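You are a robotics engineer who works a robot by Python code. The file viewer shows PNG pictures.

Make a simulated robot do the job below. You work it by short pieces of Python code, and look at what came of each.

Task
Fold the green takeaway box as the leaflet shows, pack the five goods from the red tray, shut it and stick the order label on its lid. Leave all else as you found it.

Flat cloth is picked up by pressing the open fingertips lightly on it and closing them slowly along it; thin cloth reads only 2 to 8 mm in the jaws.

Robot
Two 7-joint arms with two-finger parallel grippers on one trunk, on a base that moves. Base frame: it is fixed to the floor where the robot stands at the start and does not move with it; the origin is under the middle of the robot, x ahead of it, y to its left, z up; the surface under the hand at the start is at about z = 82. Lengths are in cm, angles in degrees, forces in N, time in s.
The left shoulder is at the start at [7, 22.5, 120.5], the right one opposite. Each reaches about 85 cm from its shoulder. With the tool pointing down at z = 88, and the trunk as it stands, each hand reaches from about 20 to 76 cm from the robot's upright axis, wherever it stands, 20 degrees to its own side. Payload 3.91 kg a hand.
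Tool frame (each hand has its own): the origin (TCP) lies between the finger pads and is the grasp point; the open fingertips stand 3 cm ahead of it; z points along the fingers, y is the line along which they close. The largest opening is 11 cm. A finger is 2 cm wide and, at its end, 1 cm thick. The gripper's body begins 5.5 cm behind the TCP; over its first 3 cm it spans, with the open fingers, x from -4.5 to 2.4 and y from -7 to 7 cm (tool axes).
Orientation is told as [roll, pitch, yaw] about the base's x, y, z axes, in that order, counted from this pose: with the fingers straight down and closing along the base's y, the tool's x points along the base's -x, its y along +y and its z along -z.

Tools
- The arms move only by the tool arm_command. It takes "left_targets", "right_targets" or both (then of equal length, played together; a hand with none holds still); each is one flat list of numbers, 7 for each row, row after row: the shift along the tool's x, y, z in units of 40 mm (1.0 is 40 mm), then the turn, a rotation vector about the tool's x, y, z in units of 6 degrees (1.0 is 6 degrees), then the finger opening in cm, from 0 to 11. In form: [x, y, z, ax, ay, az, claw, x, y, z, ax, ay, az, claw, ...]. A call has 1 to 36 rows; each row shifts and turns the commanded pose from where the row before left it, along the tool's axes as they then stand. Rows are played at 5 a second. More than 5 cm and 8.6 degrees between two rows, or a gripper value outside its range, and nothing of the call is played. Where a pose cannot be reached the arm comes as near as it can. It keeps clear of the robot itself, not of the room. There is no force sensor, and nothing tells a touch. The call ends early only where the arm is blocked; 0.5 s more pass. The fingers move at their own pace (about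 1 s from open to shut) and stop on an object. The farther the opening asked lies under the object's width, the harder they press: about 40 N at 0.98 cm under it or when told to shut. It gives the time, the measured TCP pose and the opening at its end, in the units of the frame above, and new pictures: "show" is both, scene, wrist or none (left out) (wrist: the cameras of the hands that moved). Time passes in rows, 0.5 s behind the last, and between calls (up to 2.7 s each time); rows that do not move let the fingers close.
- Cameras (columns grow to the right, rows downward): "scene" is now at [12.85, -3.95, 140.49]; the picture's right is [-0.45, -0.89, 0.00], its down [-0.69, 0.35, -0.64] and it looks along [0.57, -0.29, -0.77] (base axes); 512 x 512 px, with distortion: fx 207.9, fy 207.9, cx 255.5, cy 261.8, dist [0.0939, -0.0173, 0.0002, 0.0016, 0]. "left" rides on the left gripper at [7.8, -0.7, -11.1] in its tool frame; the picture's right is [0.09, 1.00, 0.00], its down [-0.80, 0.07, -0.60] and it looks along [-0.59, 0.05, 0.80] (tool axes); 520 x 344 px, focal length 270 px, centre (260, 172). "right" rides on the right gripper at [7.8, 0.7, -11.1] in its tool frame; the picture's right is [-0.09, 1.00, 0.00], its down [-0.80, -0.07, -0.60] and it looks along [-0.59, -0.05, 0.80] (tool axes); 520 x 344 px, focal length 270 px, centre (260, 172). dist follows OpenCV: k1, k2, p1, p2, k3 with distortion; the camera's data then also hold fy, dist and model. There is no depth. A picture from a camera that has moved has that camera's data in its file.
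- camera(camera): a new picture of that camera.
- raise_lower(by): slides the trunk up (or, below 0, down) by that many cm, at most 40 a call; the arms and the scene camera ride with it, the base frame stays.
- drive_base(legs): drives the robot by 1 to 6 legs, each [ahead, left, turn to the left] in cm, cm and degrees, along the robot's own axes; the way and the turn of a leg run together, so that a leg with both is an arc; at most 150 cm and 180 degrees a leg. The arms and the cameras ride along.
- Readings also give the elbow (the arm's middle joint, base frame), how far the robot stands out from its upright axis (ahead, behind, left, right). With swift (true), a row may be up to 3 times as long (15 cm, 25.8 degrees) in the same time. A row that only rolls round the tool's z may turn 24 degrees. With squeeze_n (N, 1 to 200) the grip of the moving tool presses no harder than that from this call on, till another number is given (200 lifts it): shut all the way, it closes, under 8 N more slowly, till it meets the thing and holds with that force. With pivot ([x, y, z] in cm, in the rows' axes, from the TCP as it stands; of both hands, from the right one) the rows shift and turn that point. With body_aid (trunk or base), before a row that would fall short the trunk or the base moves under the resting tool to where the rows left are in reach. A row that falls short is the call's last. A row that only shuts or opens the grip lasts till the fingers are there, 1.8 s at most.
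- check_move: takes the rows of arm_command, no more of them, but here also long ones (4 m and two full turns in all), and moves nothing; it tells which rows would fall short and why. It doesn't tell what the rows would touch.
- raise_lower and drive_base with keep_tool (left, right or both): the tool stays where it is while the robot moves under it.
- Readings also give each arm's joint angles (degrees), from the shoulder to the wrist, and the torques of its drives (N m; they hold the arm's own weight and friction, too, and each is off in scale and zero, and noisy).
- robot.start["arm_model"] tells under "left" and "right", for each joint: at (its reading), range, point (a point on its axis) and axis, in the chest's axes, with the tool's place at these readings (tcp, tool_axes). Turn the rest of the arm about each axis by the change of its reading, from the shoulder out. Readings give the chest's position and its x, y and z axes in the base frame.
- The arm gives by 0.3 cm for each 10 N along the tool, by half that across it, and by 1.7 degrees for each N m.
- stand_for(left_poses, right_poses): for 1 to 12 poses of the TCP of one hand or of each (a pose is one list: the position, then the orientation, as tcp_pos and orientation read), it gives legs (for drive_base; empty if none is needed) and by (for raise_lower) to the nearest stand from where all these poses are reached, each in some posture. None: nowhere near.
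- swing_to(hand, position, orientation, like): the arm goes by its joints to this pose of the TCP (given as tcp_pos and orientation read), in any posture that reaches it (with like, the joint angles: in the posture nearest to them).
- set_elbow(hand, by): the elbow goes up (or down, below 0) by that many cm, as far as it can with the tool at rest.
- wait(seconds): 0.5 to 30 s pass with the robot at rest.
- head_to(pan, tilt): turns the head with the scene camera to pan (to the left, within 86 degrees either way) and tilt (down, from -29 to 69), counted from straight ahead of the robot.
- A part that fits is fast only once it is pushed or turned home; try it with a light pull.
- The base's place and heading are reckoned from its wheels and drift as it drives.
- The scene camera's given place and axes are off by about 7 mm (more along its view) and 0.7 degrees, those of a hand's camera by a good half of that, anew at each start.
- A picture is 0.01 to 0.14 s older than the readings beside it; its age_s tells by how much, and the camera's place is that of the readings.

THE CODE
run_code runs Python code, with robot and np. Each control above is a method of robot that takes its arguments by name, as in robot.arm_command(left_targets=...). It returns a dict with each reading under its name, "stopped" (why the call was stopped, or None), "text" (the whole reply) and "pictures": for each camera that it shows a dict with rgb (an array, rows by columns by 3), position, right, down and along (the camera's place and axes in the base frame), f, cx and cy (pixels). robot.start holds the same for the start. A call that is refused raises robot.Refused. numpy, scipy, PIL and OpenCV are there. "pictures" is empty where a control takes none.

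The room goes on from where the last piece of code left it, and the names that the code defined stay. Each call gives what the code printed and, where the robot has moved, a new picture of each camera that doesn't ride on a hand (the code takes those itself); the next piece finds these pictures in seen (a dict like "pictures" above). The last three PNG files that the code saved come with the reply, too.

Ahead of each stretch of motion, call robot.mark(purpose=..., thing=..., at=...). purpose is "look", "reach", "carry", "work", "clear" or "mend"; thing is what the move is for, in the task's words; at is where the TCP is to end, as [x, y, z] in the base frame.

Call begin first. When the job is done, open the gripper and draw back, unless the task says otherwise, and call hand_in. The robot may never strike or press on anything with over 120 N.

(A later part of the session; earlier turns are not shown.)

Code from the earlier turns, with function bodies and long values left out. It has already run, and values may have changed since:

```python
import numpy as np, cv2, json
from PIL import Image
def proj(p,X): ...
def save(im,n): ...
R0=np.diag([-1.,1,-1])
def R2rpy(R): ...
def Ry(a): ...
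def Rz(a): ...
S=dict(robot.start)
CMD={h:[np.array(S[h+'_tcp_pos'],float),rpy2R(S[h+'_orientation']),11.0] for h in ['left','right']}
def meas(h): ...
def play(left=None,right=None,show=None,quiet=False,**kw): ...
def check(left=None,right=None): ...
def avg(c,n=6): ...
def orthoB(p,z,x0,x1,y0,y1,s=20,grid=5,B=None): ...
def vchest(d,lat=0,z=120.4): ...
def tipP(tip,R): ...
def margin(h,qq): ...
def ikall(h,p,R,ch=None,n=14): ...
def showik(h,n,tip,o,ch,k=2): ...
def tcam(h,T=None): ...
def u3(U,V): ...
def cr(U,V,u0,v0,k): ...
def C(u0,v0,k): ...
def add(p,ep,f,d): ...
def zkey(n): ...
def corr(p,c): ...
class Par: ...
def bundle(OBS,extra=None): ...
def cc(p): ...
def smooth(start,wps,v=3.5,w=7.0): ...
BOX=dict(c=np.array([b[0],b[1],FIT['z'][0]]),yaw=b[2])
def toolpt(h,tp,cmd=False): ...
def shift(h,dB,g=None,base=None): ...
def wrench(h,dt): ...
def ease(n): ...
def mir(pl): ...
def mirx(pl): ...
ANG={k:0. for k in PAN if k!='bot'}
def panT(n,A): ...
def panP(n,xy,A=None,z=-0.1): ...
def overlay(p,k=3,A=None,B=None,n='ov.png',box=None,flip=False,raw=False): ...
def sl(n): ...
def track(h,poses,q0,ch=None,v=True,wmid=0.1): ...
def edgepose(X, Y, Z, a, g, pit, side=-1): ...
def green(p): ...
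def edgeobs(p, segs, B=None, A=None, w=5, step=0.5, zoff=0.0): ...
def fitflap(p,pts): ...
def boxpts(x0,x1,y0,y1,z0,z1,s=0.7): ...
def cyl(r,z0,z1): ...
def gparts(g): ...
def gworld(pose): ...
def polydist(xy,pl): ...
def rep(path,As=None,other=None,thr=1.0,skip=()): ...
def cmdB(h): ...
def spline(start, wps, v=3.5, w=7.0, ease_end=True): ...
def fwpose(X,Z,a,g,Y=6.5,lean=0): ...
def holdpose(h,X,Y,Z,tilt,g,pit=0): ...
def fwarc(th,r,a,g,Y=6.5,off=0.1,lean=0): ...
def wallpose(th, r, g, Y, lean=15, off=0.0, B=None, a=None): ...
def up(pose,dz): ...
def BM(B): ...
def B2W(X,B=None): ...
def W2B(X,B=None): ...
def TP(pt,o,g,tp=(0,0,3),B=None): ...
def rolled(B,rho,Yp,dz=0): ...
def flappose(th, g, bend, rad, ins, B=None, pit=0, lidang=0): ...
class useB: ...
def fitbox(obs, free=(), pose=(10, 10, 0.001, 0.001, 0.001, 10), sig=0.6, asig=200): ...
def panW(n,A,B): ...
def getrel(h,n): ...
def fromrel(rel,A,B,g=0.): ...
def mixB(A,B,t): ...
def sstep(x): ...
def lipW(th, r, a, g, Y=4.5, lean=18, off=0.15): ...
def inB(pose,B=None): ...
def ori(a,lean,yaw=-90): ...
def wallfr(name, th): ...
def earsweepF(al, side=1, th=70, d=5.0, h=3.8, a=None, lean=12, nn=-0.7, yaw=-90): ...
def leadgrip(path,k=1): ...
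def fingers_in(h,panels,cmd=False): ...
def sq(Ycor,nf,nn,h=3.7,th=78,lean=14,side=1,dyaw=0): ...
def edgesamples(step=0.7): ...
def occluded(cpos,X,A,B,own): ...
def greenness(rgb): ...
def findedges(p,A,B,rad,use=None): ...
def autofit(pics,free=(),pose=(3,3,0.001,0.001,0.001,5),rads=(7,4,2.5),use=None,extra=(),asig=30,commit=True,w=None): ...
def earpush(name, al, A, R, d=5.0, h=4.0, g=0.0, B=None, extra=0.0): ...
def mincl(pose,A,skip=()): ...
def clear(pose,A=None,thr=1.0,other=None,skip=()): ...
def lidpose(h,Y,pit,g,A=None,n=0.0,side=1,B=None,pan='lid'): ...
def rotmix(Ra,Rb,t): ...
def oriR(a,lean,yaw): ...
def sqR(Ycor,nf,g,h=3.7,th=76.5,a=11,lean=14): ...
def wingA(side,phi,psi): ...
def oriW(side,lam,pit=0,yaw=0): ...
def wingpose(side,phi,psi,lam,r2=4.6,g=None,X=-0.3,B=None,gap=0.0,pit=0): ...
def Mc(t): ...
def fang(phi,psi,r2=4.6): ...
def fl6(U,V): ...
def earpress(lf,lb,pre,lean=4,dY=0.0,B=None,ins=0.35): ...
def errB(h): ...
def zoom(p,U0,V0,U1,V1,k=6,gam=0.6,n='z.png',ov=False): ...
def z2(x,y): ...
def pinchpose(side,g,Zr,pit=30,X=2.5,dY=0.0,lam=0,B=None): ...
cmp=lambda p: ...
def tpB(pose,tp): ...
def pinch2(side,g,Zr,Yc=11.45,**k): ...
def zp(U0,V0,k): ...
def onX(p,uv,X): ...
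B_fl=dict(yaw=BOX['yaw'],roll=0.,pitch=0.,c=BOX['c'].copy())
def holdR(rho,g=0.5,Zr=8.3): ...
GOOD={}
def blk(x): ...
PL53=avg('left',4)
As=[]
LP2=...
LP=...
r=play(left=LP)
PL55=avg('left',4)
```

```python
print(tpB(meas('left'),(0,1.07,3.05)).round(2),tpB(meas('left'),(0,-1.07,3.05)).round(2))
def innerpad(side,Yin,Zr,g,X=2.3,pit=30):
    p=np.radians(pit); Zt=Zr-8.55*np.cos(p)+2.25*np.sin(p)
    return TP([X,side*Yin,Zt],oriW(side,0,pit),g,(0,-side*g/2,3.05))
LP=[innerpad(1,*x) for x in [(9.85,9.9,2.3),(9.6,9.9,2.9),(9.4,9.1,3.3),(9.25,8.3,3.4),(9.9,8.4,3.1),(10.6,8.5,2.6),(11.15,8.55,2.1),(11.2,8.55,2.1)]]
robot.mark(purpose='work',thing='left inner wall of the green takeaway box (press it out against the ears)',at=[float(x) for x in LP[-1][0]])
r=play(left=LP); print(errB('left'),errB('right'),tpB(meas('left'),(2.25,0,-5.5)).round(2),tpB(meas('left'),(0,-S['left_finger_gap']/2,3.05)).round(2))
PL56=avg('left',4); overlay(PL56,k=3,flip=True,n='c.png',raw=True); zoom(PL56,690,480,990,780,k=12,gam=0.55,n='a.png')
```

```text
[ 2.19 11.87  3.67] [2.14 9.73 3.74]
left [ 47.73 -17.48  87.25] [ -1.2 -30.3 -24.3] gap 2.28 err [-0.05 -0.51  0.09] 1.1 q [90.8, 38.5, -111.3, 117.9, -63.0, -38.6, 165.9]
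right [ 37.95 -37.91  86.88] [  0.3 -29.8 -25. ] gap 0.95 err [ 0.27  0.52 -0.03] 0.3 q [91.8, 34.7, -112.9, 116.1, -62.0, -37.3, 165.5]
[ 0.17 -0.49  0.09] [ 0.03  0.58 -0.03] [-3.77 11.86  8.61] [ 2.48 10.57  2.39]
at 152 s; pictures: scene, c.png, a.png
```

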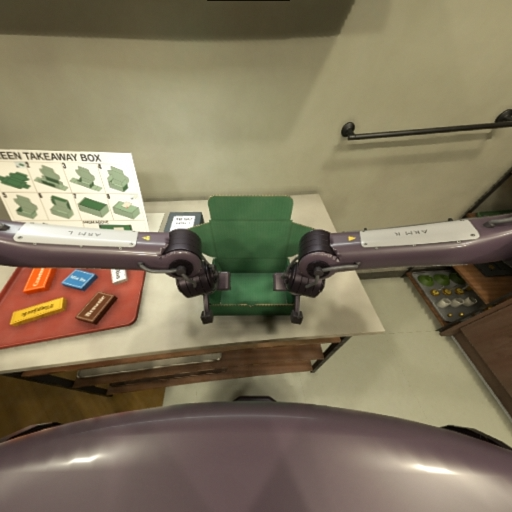

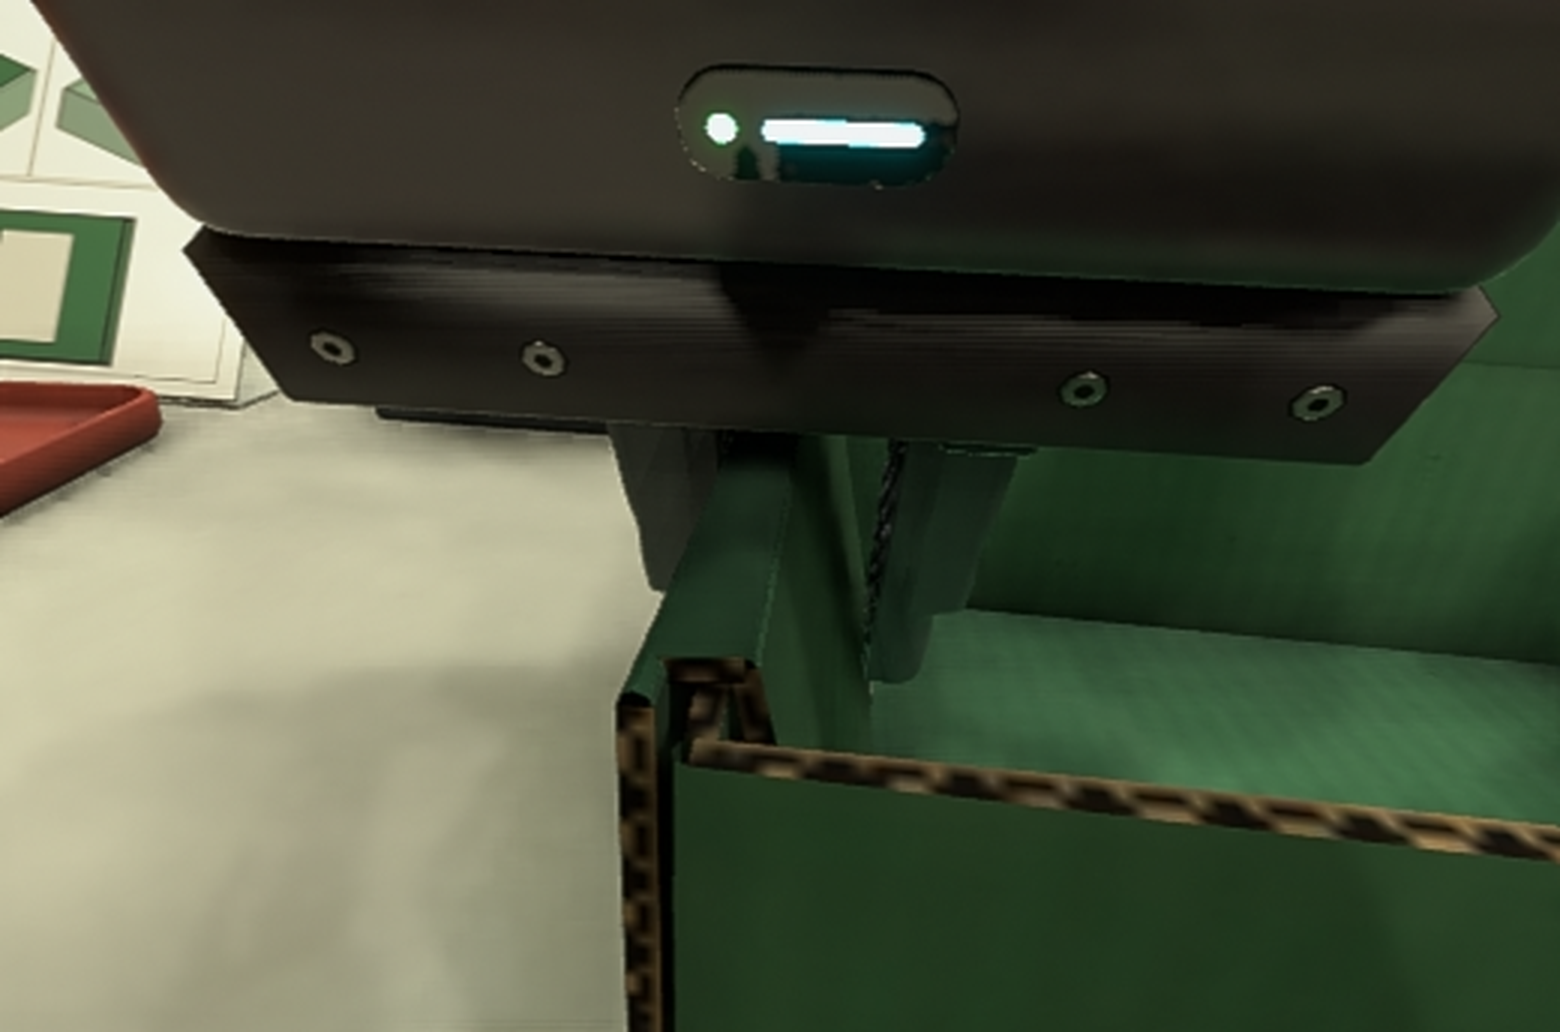

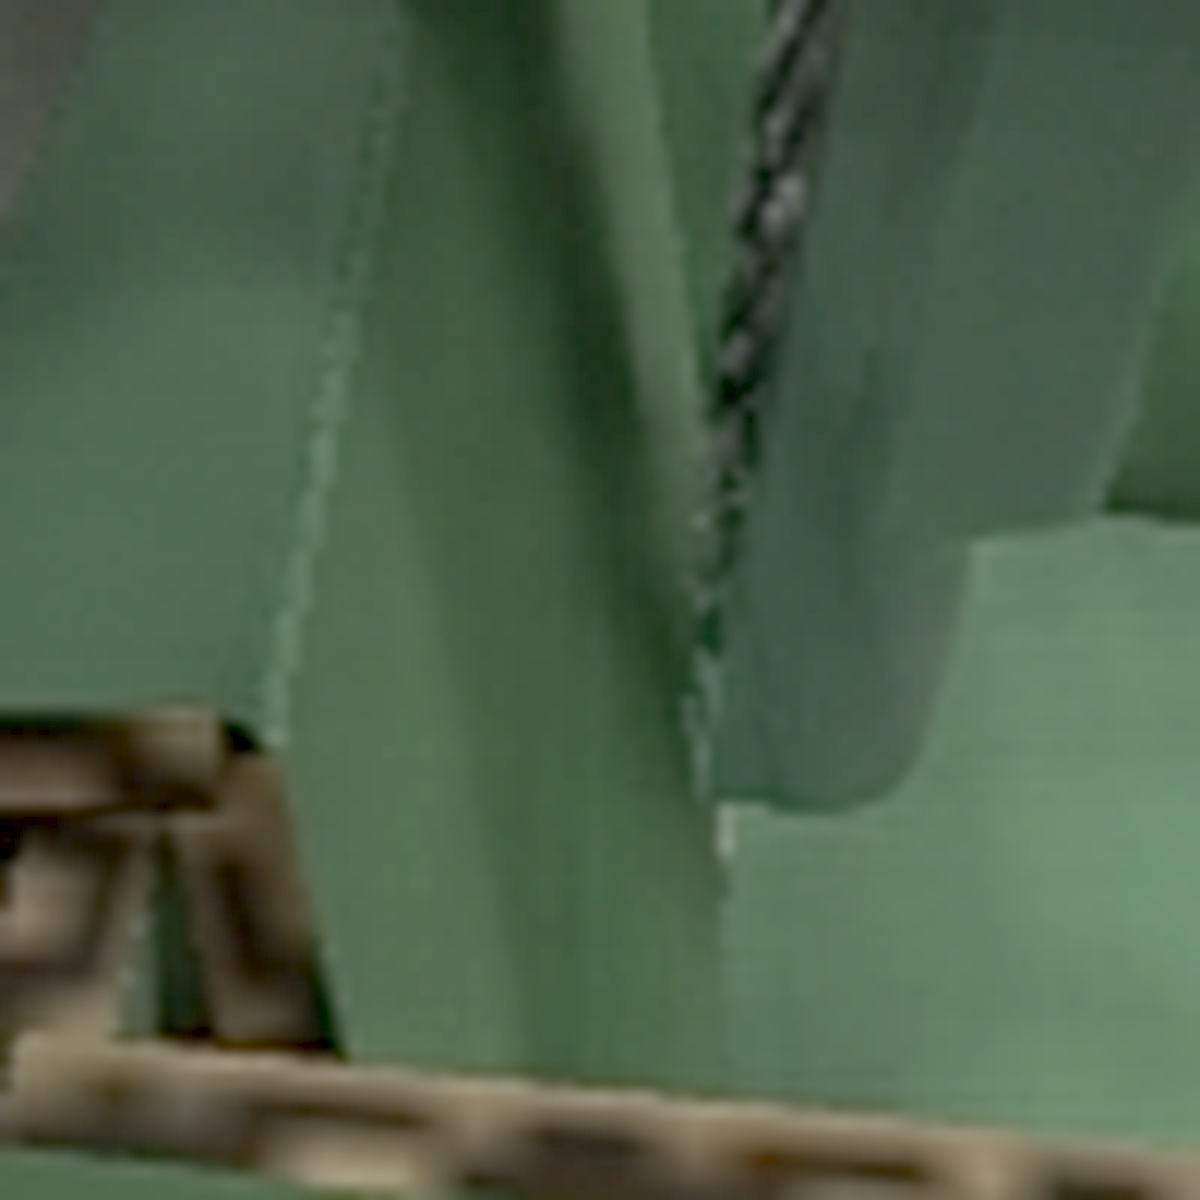

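```python
def midtip(side,Yc,Zt,g,lam,X=2.4,pit=30): return TP([X,side*Yc,Zt],oriW(side,lam,pit),g,(0,0,3.05))
LP=[midtip(1,11.9,2.33,1.2,1.5),midtip(1,11.6,2.35,0,3.2),midtip(1,11.5,2.35,0,5),midtip(1,11.5,2.35,0,5)]
robot.mark(purpose='work',thing='left inner wall of the green takeaway box (press it out against the ears)',at=[float(x) for x in LP[-1][0]])
r=play(left=LP); print(errB('left'),errB('right'),tpB(meas('left'),(2.25,0,-5.5)).round(2),tpB(meas('left'),(0,-S['left_finger_gap']/2,3.05)).round(2),np.round(R2rpy(BM(BOX).T@meas('left')[1]),1),np.round(R2rpy(BM(BOX).T@CMD['left'][1]),1))
PL57=avg('left',4); overlay(PL57,k=3,flip=True,n='c.png',raw=True)
```

```text
left [ 47.76 -17.55  87.05] [ -4.  -30.3 -22.7] gap 1.04 err [ 0.11 -0.07 -0.18] 1.6 q [89.9, 41.0, -111.2, 118.3, -59.0, -38.7, 162.8]
right [ 37.84 -38.18  87.03] [ -0.6 -30.  -24.9] gap 0.94 err [0.16 0.25 0.12] 0.6 q [92.1, 34.7, -112.9, 116.1, -63.0, -37.4, 166.0]
[ 0.13 -0.02 -0.18] [0.04 0.29 0.12] [-3.72 11.94  8.4 ] [ 2.54 11.03  2.2 ] [ -4.  -30.3   1.9] [ -5.8 -29.9   2.9]
at 153 s; pictures: scene, c.png
```

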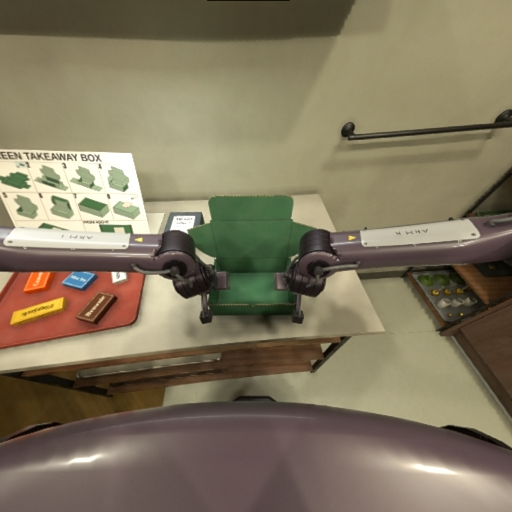

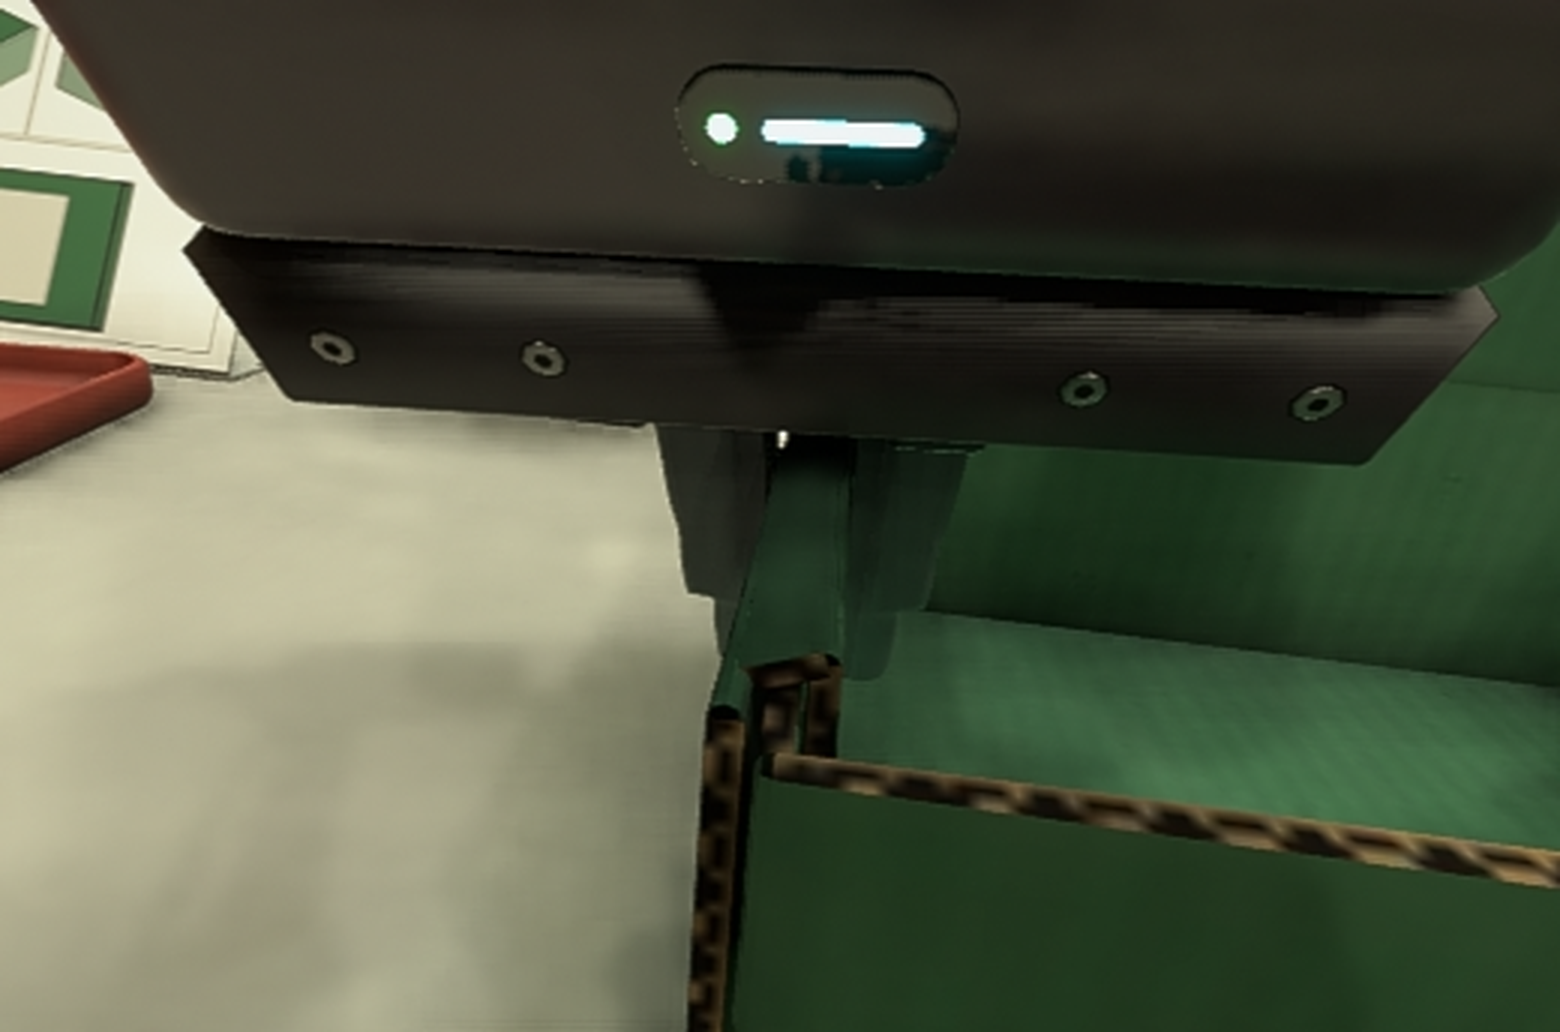

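```python
LP=[midtip(1,11.55,2.3,0,2),midtip(1,11.55,2.25,0,0),midtip(1,11.55,2.15,0,-0.5)]
robot.mark(purpose='work',thing='left inner wall of the green takeaway box (press it out against the ears, then its top down)',at=[float(x) for x in pinch2(1,0.85,6.7,11.55,X=2.4)[0]])
r=play(left=LP); print(errB('left'),errB('right'),tpB(meas('left'),(2.25,0,-5.5)).round(2))
if S['left_finger_gap']<0.96:
    LP=[pinch2(1,0.8,Z,11.55,X=2.4) for Z in (7.8,7.2,6.7,6.6,6.6,6.6)]
    r=play(left=LP); print(errB('left'),errB('right'),tpB(meas('left'),(2.25,0,-5.5)).round(2))
PL58=avg('left',4); overlay(PL58,k=3,flip=True,n='c.png',raw=True); zoom(PL58,630,500,930,800,k=12,gam=0.55,n='a.png')
```

```text
left [ 47.65 -17.78  87.12] [  0.1 -30.1 -25. ] gap 0.87 err [ 0.08 -0.11  0.08] 0.6 q [90.1, 37.2, -110.6, 116.9, -64.7, -38.8, 166.6]
right [ 37.7  -38.51  86.66] [ -0.2 -29.8 -25.1] gap 0.9 err [ 0.02 -0.08 -0.25] 0.4 q [91.9, 35.4, -113.2, 116.1, -62.0, -37.4, 165.0]
[ 0.12 -0.07  0.08] [ 0.05 -0.07 -0.25] [-3.71 11.49  8.5 ]
left [ 47.68 -17.76  86.31] [ -0.4 -29.8 -24.8] gap 0.98 err [ 0.1  -0.11  1.1 ] 0.6 q [90.3, 37.0, -112.0, 115.8, -62.5, -38.2, 165.3]
right [ 37.56 -38.44  86.82] [ -0.3 -29.9 -25.1] gap 0.9 err [-0.12 -0.01 -0.09] 0.5 q [92.1, 35.3, -113.0, 116.0, -62.4, -37.1, 165.2]
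[ 0.14 -0.06  1.1 ] [-0.11 -0.06 -0.09] [-3.67 11.55  7.71]
at 155 s; pictures: scene, c.png, a.png
```

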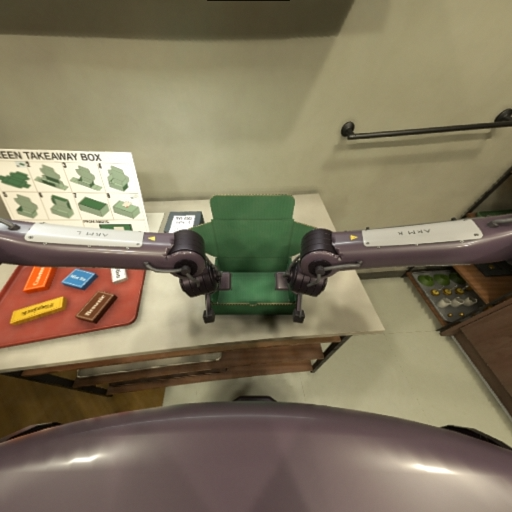

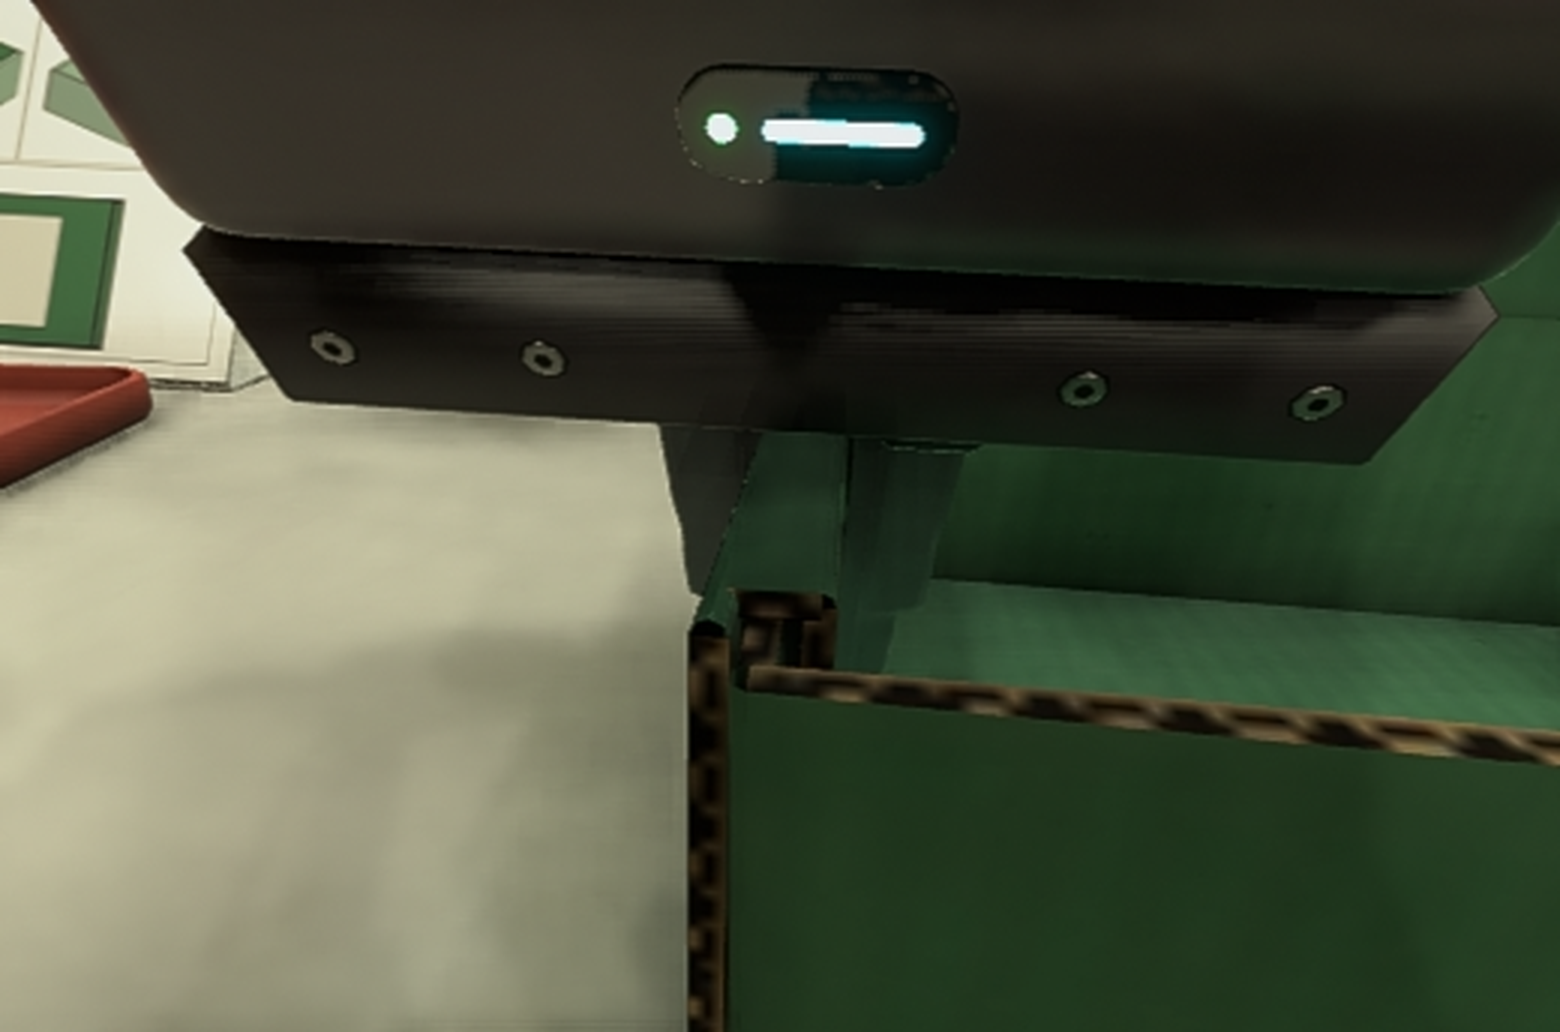

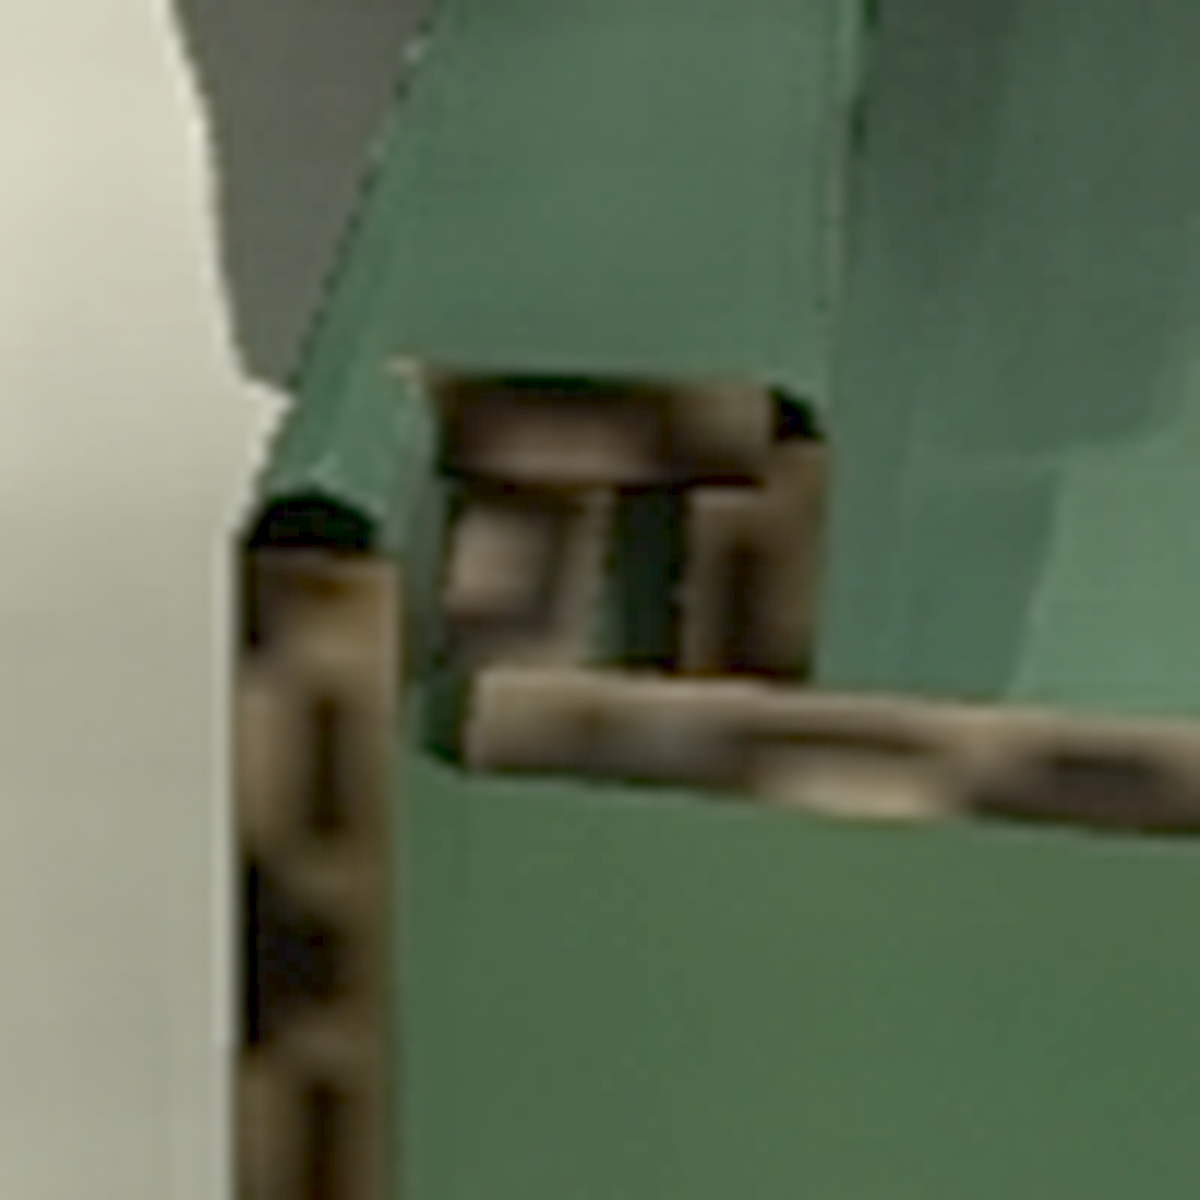

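```python
ANG.update(oL=90,sL=88,iL=92,fw=88.5,bw=88,lid=1.5,eFL=89,eBL=89)
WF=dict(yaw=0.,roll=0.,pitch=0.,c=np.zeros(3))
PIT=12
def gori(yaw,pit=PIT): return Rz(yaw)@Ry(-pit)@R0
def tipW(xyz,yaw,g,pit=PIT): R=gori(yaw,pit); return [np.array(xyz,float)-R@[0,0,3.05],R,float(g)]
def tipB(xyz,yaw,g,pit=PIT): return tipW(B2W(xyz),BOX['yaw']+yaw,g,pit)
def gspec(n):
    x,y,yaw,L,W,H=GOOD[n]
    return (x,y,yaw-90,L,H) if n=='Flapjack' else (x,y,yaw,W,H)
a=CMD['left']; b=CMD['right']
x,y,yaw,W,H=gspec('Caramels')
L1=[pinch2(1,1.5,7.8,11.5,X=2.4),pinch2(1,2.4,8.8,11.45,X=2.2)]
wps=[pinch2(1,2.8,14.8,11.6,X=0.8,pit=26),tipB([0,20,12],3,4,22),tipB([2,45,13],10,7,16),tipW([x-0.5,y,90.5],yaw,8)]
L2=spline(L1[-1],wps,v=4.6,w=7.5)
R1=[holdR(0,1.6),holdR(0,2.4,8.9)]
wr=[pinch2(-1,2.8,14.8,11.6,X=0.8,pit=26),TP([1,-17,13],oriW(-1,18,15),1.5,(0,0,3.05)),TP([4,-22,17],oriW(-1,40,4),0,(0,0,3.05)),TP([9.6,-21,19],oriW(-1,50,0),0,(0,0,3.05))]
R2=spline(R1[-1],wr,v=3.5,w=6)
print(len(L2),len(R2))
rep(L2); print(); rep(R2)
check(left=L1+L2,right=(R1+R2+[R2[-1]]*20)[:len(L1+L2)])
# whole packing tour, coarse
PLACE={'Caramels':(1.3,-4.3,0),'Brownie':(1.3,4.0,0),'Flapjack':(1.0,-4.3,1.6),'Mint tea':(1.3,4.0,1.6),'Mints':(1.3,4.0,3.0)}
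q=S['left_joint angles']
for n in PLACE:
    x,y,yaw,W,H=gspec(n); P=PLACE[n]
    ps=[tipW([x,y,82.75],yaw,W+2),tipB([P[0],P[1],P[2]+0.4],0,W+1.5)]
    print(n,clear(ps[1],None,1.5)); o=track('left',ps,q)
```

```text
16 13
  0 f+/oL 0.9, f+/sL 0.9, f-/sL 0.8, f-/iL 0.8
  1 f-/sL 0.9, f-/iL 0.9

  0 f-/eBR 0.7, f-/oR 0.9, f+/sR 0.8, f-/sR 0.9, f+/iR 0.8
  1 f+/sR 0.8, f+/iR 0.8
every row is in reach
Caramels ['f+/bot 0.2', 'f-/bot 0.2', 'body/eFR 1.1', 'body/oR 0.7', 'body/sR 0.5', 'body/iR 0.5', 'f+/table 0.4', 'f-/table 0.4']
0 [  81   58 -102   29  -64   16   83] 0.0 0.0 m 20
1 [ 79   6 -93  82 -81 -22 167] 0.0 0.0 m 3
Brownie ['f+/bot 0.2', 'f-/bot 0.2', 'body/eFL 1.2', 'body/oL 0.9', 'body/sL 0.5', 'body/iL 0.5', 'f+/table 0.4', 'f-/table 0.4']
0 [ 76  89 -93 103 -61  -4  88] 0.0 0.0 m 23
1 [ 79  22 -93  95 -80 -23 164] 0.0 0.0 m 4
Flapjack []
0 [  83   79 -101   60  -73   20    5] 0.0 0.0 m 11
1 [ 81   6 -94  84 -82 -20 169] 0.0 0.0 m 2
Mint tea ['f+/sL 1.2', 'f+/iL 1.2']
0 [ 82  71 -98  64 -64   9  69] 0.0 0.0 m 20
1 [ 81  22 -93  97 -81 -20 165] 0.0 0.0 m 3
Mints []
0 [ 80  65 -93  82 -69 -11 132] 0.0 0.0 m 15
1 [ 85  22 -95  98 -81 -18 167] 0.0 0.0 m 3
at 155 s; pictures: scene
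```

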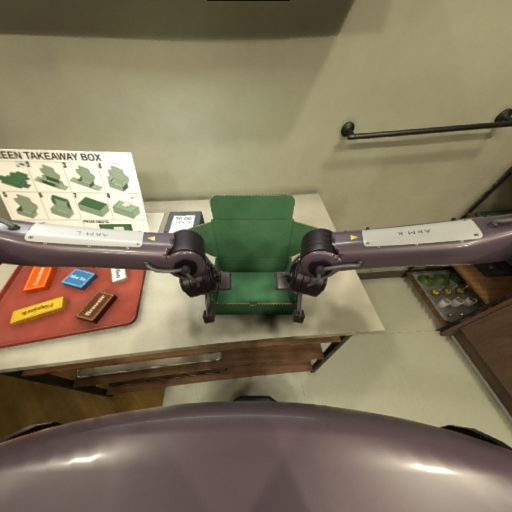

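```python
robot.mark(purpose='clear',thing='side walls of the green takeaway box',at=[float(x) for x in L1[-1][0]])
r=play(left=L1,right=R1); print(errB('left'),errB('right'))
PL59=avg('left',4); PR59=avg('right',4); PS59=avg('scene',4)
overlay(PL59,k=3,flip=True,n='c.png'); overlay(PR59,k=3,flip=True,n='b.png')
```

```text
left [ 47.43 -17.74  87.26] [  0.1 -30.4 -24.6] gap 2.38 err [ 0.08 -0.09 -0.15] 0.4 q [91.1, 36.9, -110.8, 117.8, -65.7, -38.6, 168.4]
right [ 37.71 -38.39  87.39] [ -0.3 -29.9 -24.6] gap 2.46 err [ 0.03  0.04 -0.12] 0.3 q [92.9, 35.6, -112.3, 117.2, -63.5, -36.6, 165.8]
[ 0.11 -0.05 -0.15] [ 0.01  0.04 -0.12]
Traceback (most recent call last):
  File "code146", line 3, in <module>
    PL59=avg('left',4); PR59=avg('right',4); PS59=avg('scene',4)
  File "code7", line 5, in avg
    p['S']={k:v for k,v in S.items() if k not in('pictures','arm_model','text')}; P[c]=p; PICS.append(p); return p
                                                                                  ~^^^
TypeError: 'tuple' object does not support item assignment
at 157 s; pictures: scene
```

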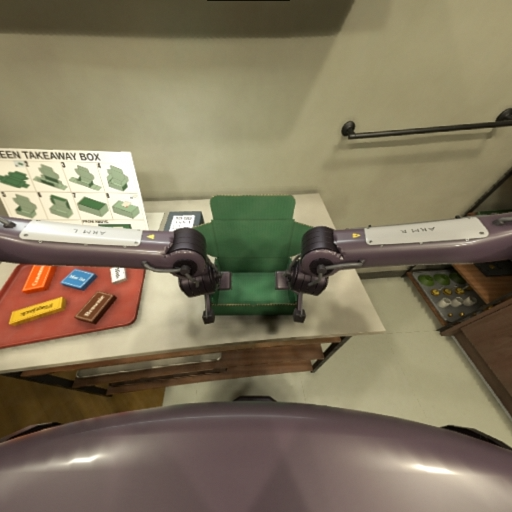

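```python
P={}
import types,dis
used=set()
for k,f in list(globals().items()):
    if isinstance(f,types.FunctionType) and f.__code__.co_filename.startswith('code'):
        st=[f.__code__]
        while st:
            c_=st.pop(); st+=[k_ for k_ in c_.co_consts if isinstance(k_,types.CodeType)]
            used|={i.argval for i in dis.get_instructions(c_) if i.opname=='LOAD_GLOBAL'}
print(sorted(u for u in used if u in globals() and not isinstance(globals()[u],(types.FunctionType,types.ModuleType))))
PL59=avg('left',4); PR59=avg('right',4); PS59=avg('scene',4)
overlay(PL59,k=3,flip=True,n='c.png'); overlay(PR59,k=3,flip=True,n='b.png')
```

```text
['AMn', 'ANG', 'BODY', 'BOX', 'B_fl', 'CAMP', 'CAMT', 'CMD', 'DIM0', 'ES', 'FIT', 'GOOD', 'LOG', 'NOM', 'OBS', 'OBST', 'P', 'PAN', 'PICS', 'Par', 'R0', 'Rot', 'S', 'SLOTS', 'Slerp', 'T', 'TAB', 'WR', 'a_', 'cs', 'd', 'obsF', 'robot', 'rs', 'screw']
at 157 s; pictures: c.png, b.png
```

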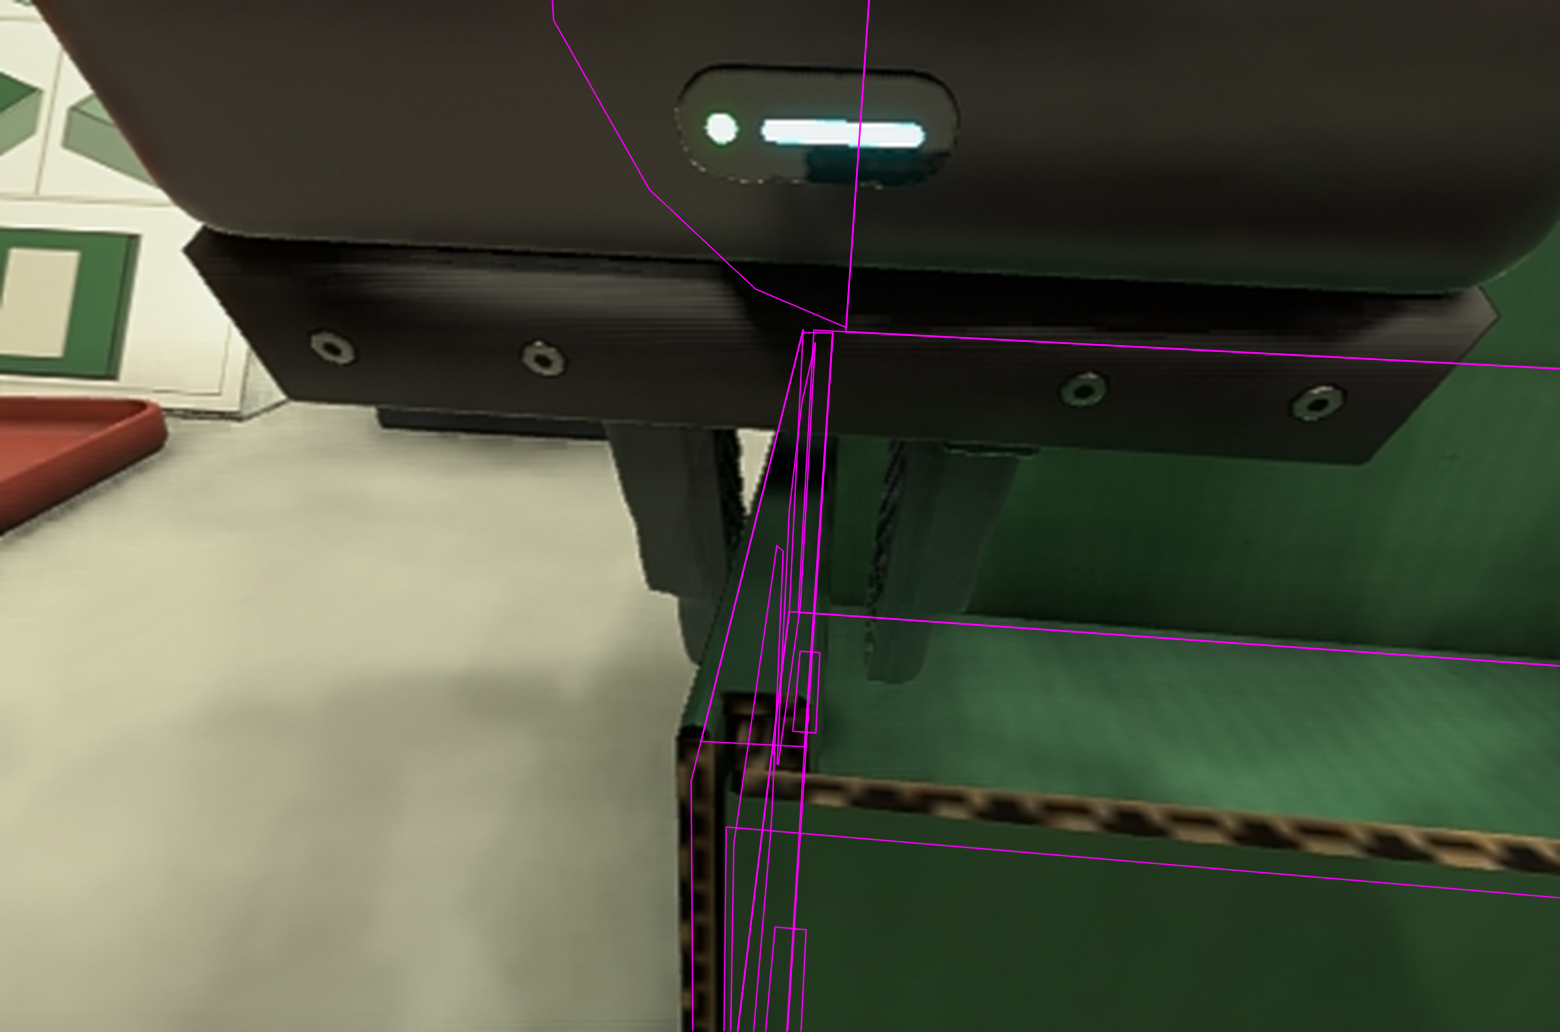

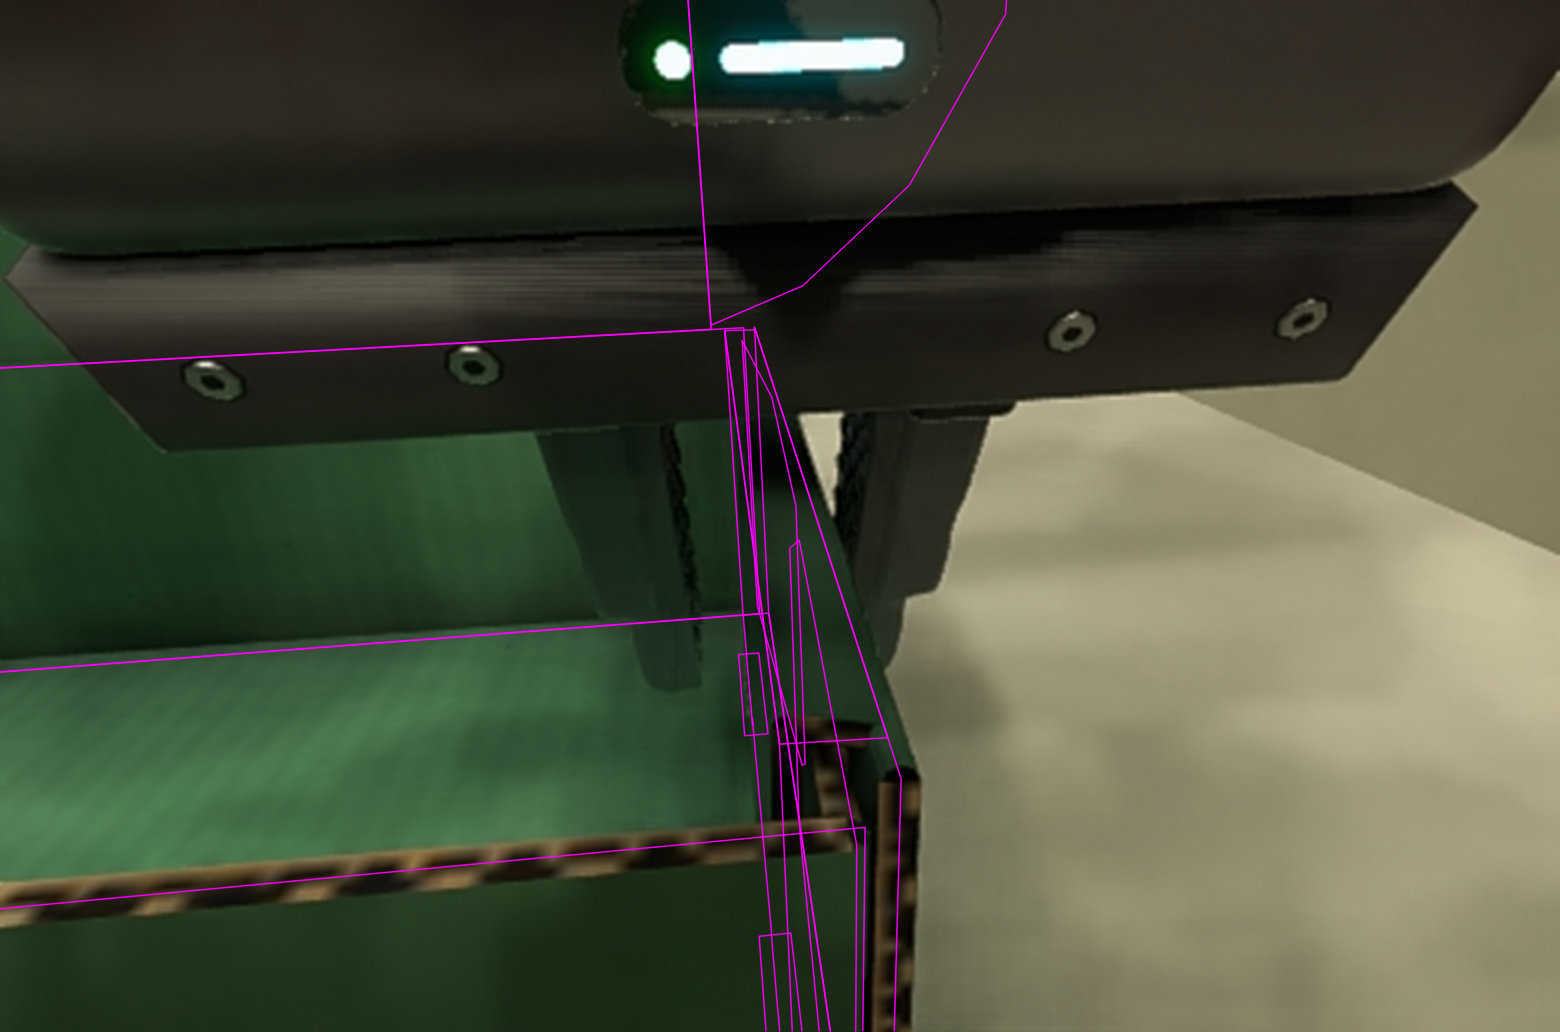

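```python
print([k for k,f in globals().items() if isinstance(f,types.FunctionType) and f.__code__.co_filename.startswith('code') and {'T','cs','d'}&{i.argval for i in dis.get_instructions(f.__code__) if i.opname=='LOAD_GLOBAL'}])
robot.mark(purpose='reach',thing='Caramels on the red tray',at=[float(x) for x in L2[-1][0]])
r=play(left=L2,right=R2)
PL60=avg('left',4); PS60=avg('scene',6); PR60=avg('right',3)
def ovg(p,k,n,flip=False,box=None,names=None):
    c=cc(p); rgb=p['rgb']; u0=v0=0
    if box: u0,v0,u1,v1=box; rgb=rgb[v0:v1,u0:u1]
    im=np.array(Image.fromarray(rgb).resize((rgb.shape[1]*k,rgb.shape[0]*k),Image.LANCZOS))
    for nm in names or GOOD:
        t,b=blk(GOOD[nm])
        for X in [np.vstack([t,t[:1]])]+[np.array([t[i],b[i]]) for i in range(4)]:
            if ((X-c['position'])@c['along']).min()<1: continue
            uv=(proj(c,X)-[u0,v0]+.5)*k-.5
            if np.abs(uv).max()<5000: cv2.polylines(im,[np.round(uv*8).astype(np.int32)],False,(255,0,255),1,cv2.LINE_AA,3)
    save(np.ascontiguousarray(im[::-1,::-1] if flip else im),n)
ovg(PL60,3,'c.png',True); overlay(PS60,k=7,box=(150,160,370,350),n='a.png'); overlay(PR60,k=3,flip=True,n='b.png')
```

```text
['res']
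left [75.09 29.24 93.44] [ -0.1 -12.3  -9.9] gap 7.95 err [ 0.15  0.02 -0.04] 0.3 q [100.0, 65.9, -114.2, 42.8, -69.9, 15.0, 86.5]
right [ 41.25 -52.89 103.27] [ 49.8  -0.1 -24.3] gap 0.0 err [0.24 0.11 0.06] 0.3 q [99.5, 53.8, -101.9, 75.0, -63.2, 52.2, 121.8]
at 160 s; pictures: scene, c.png, a.png, b.png
```

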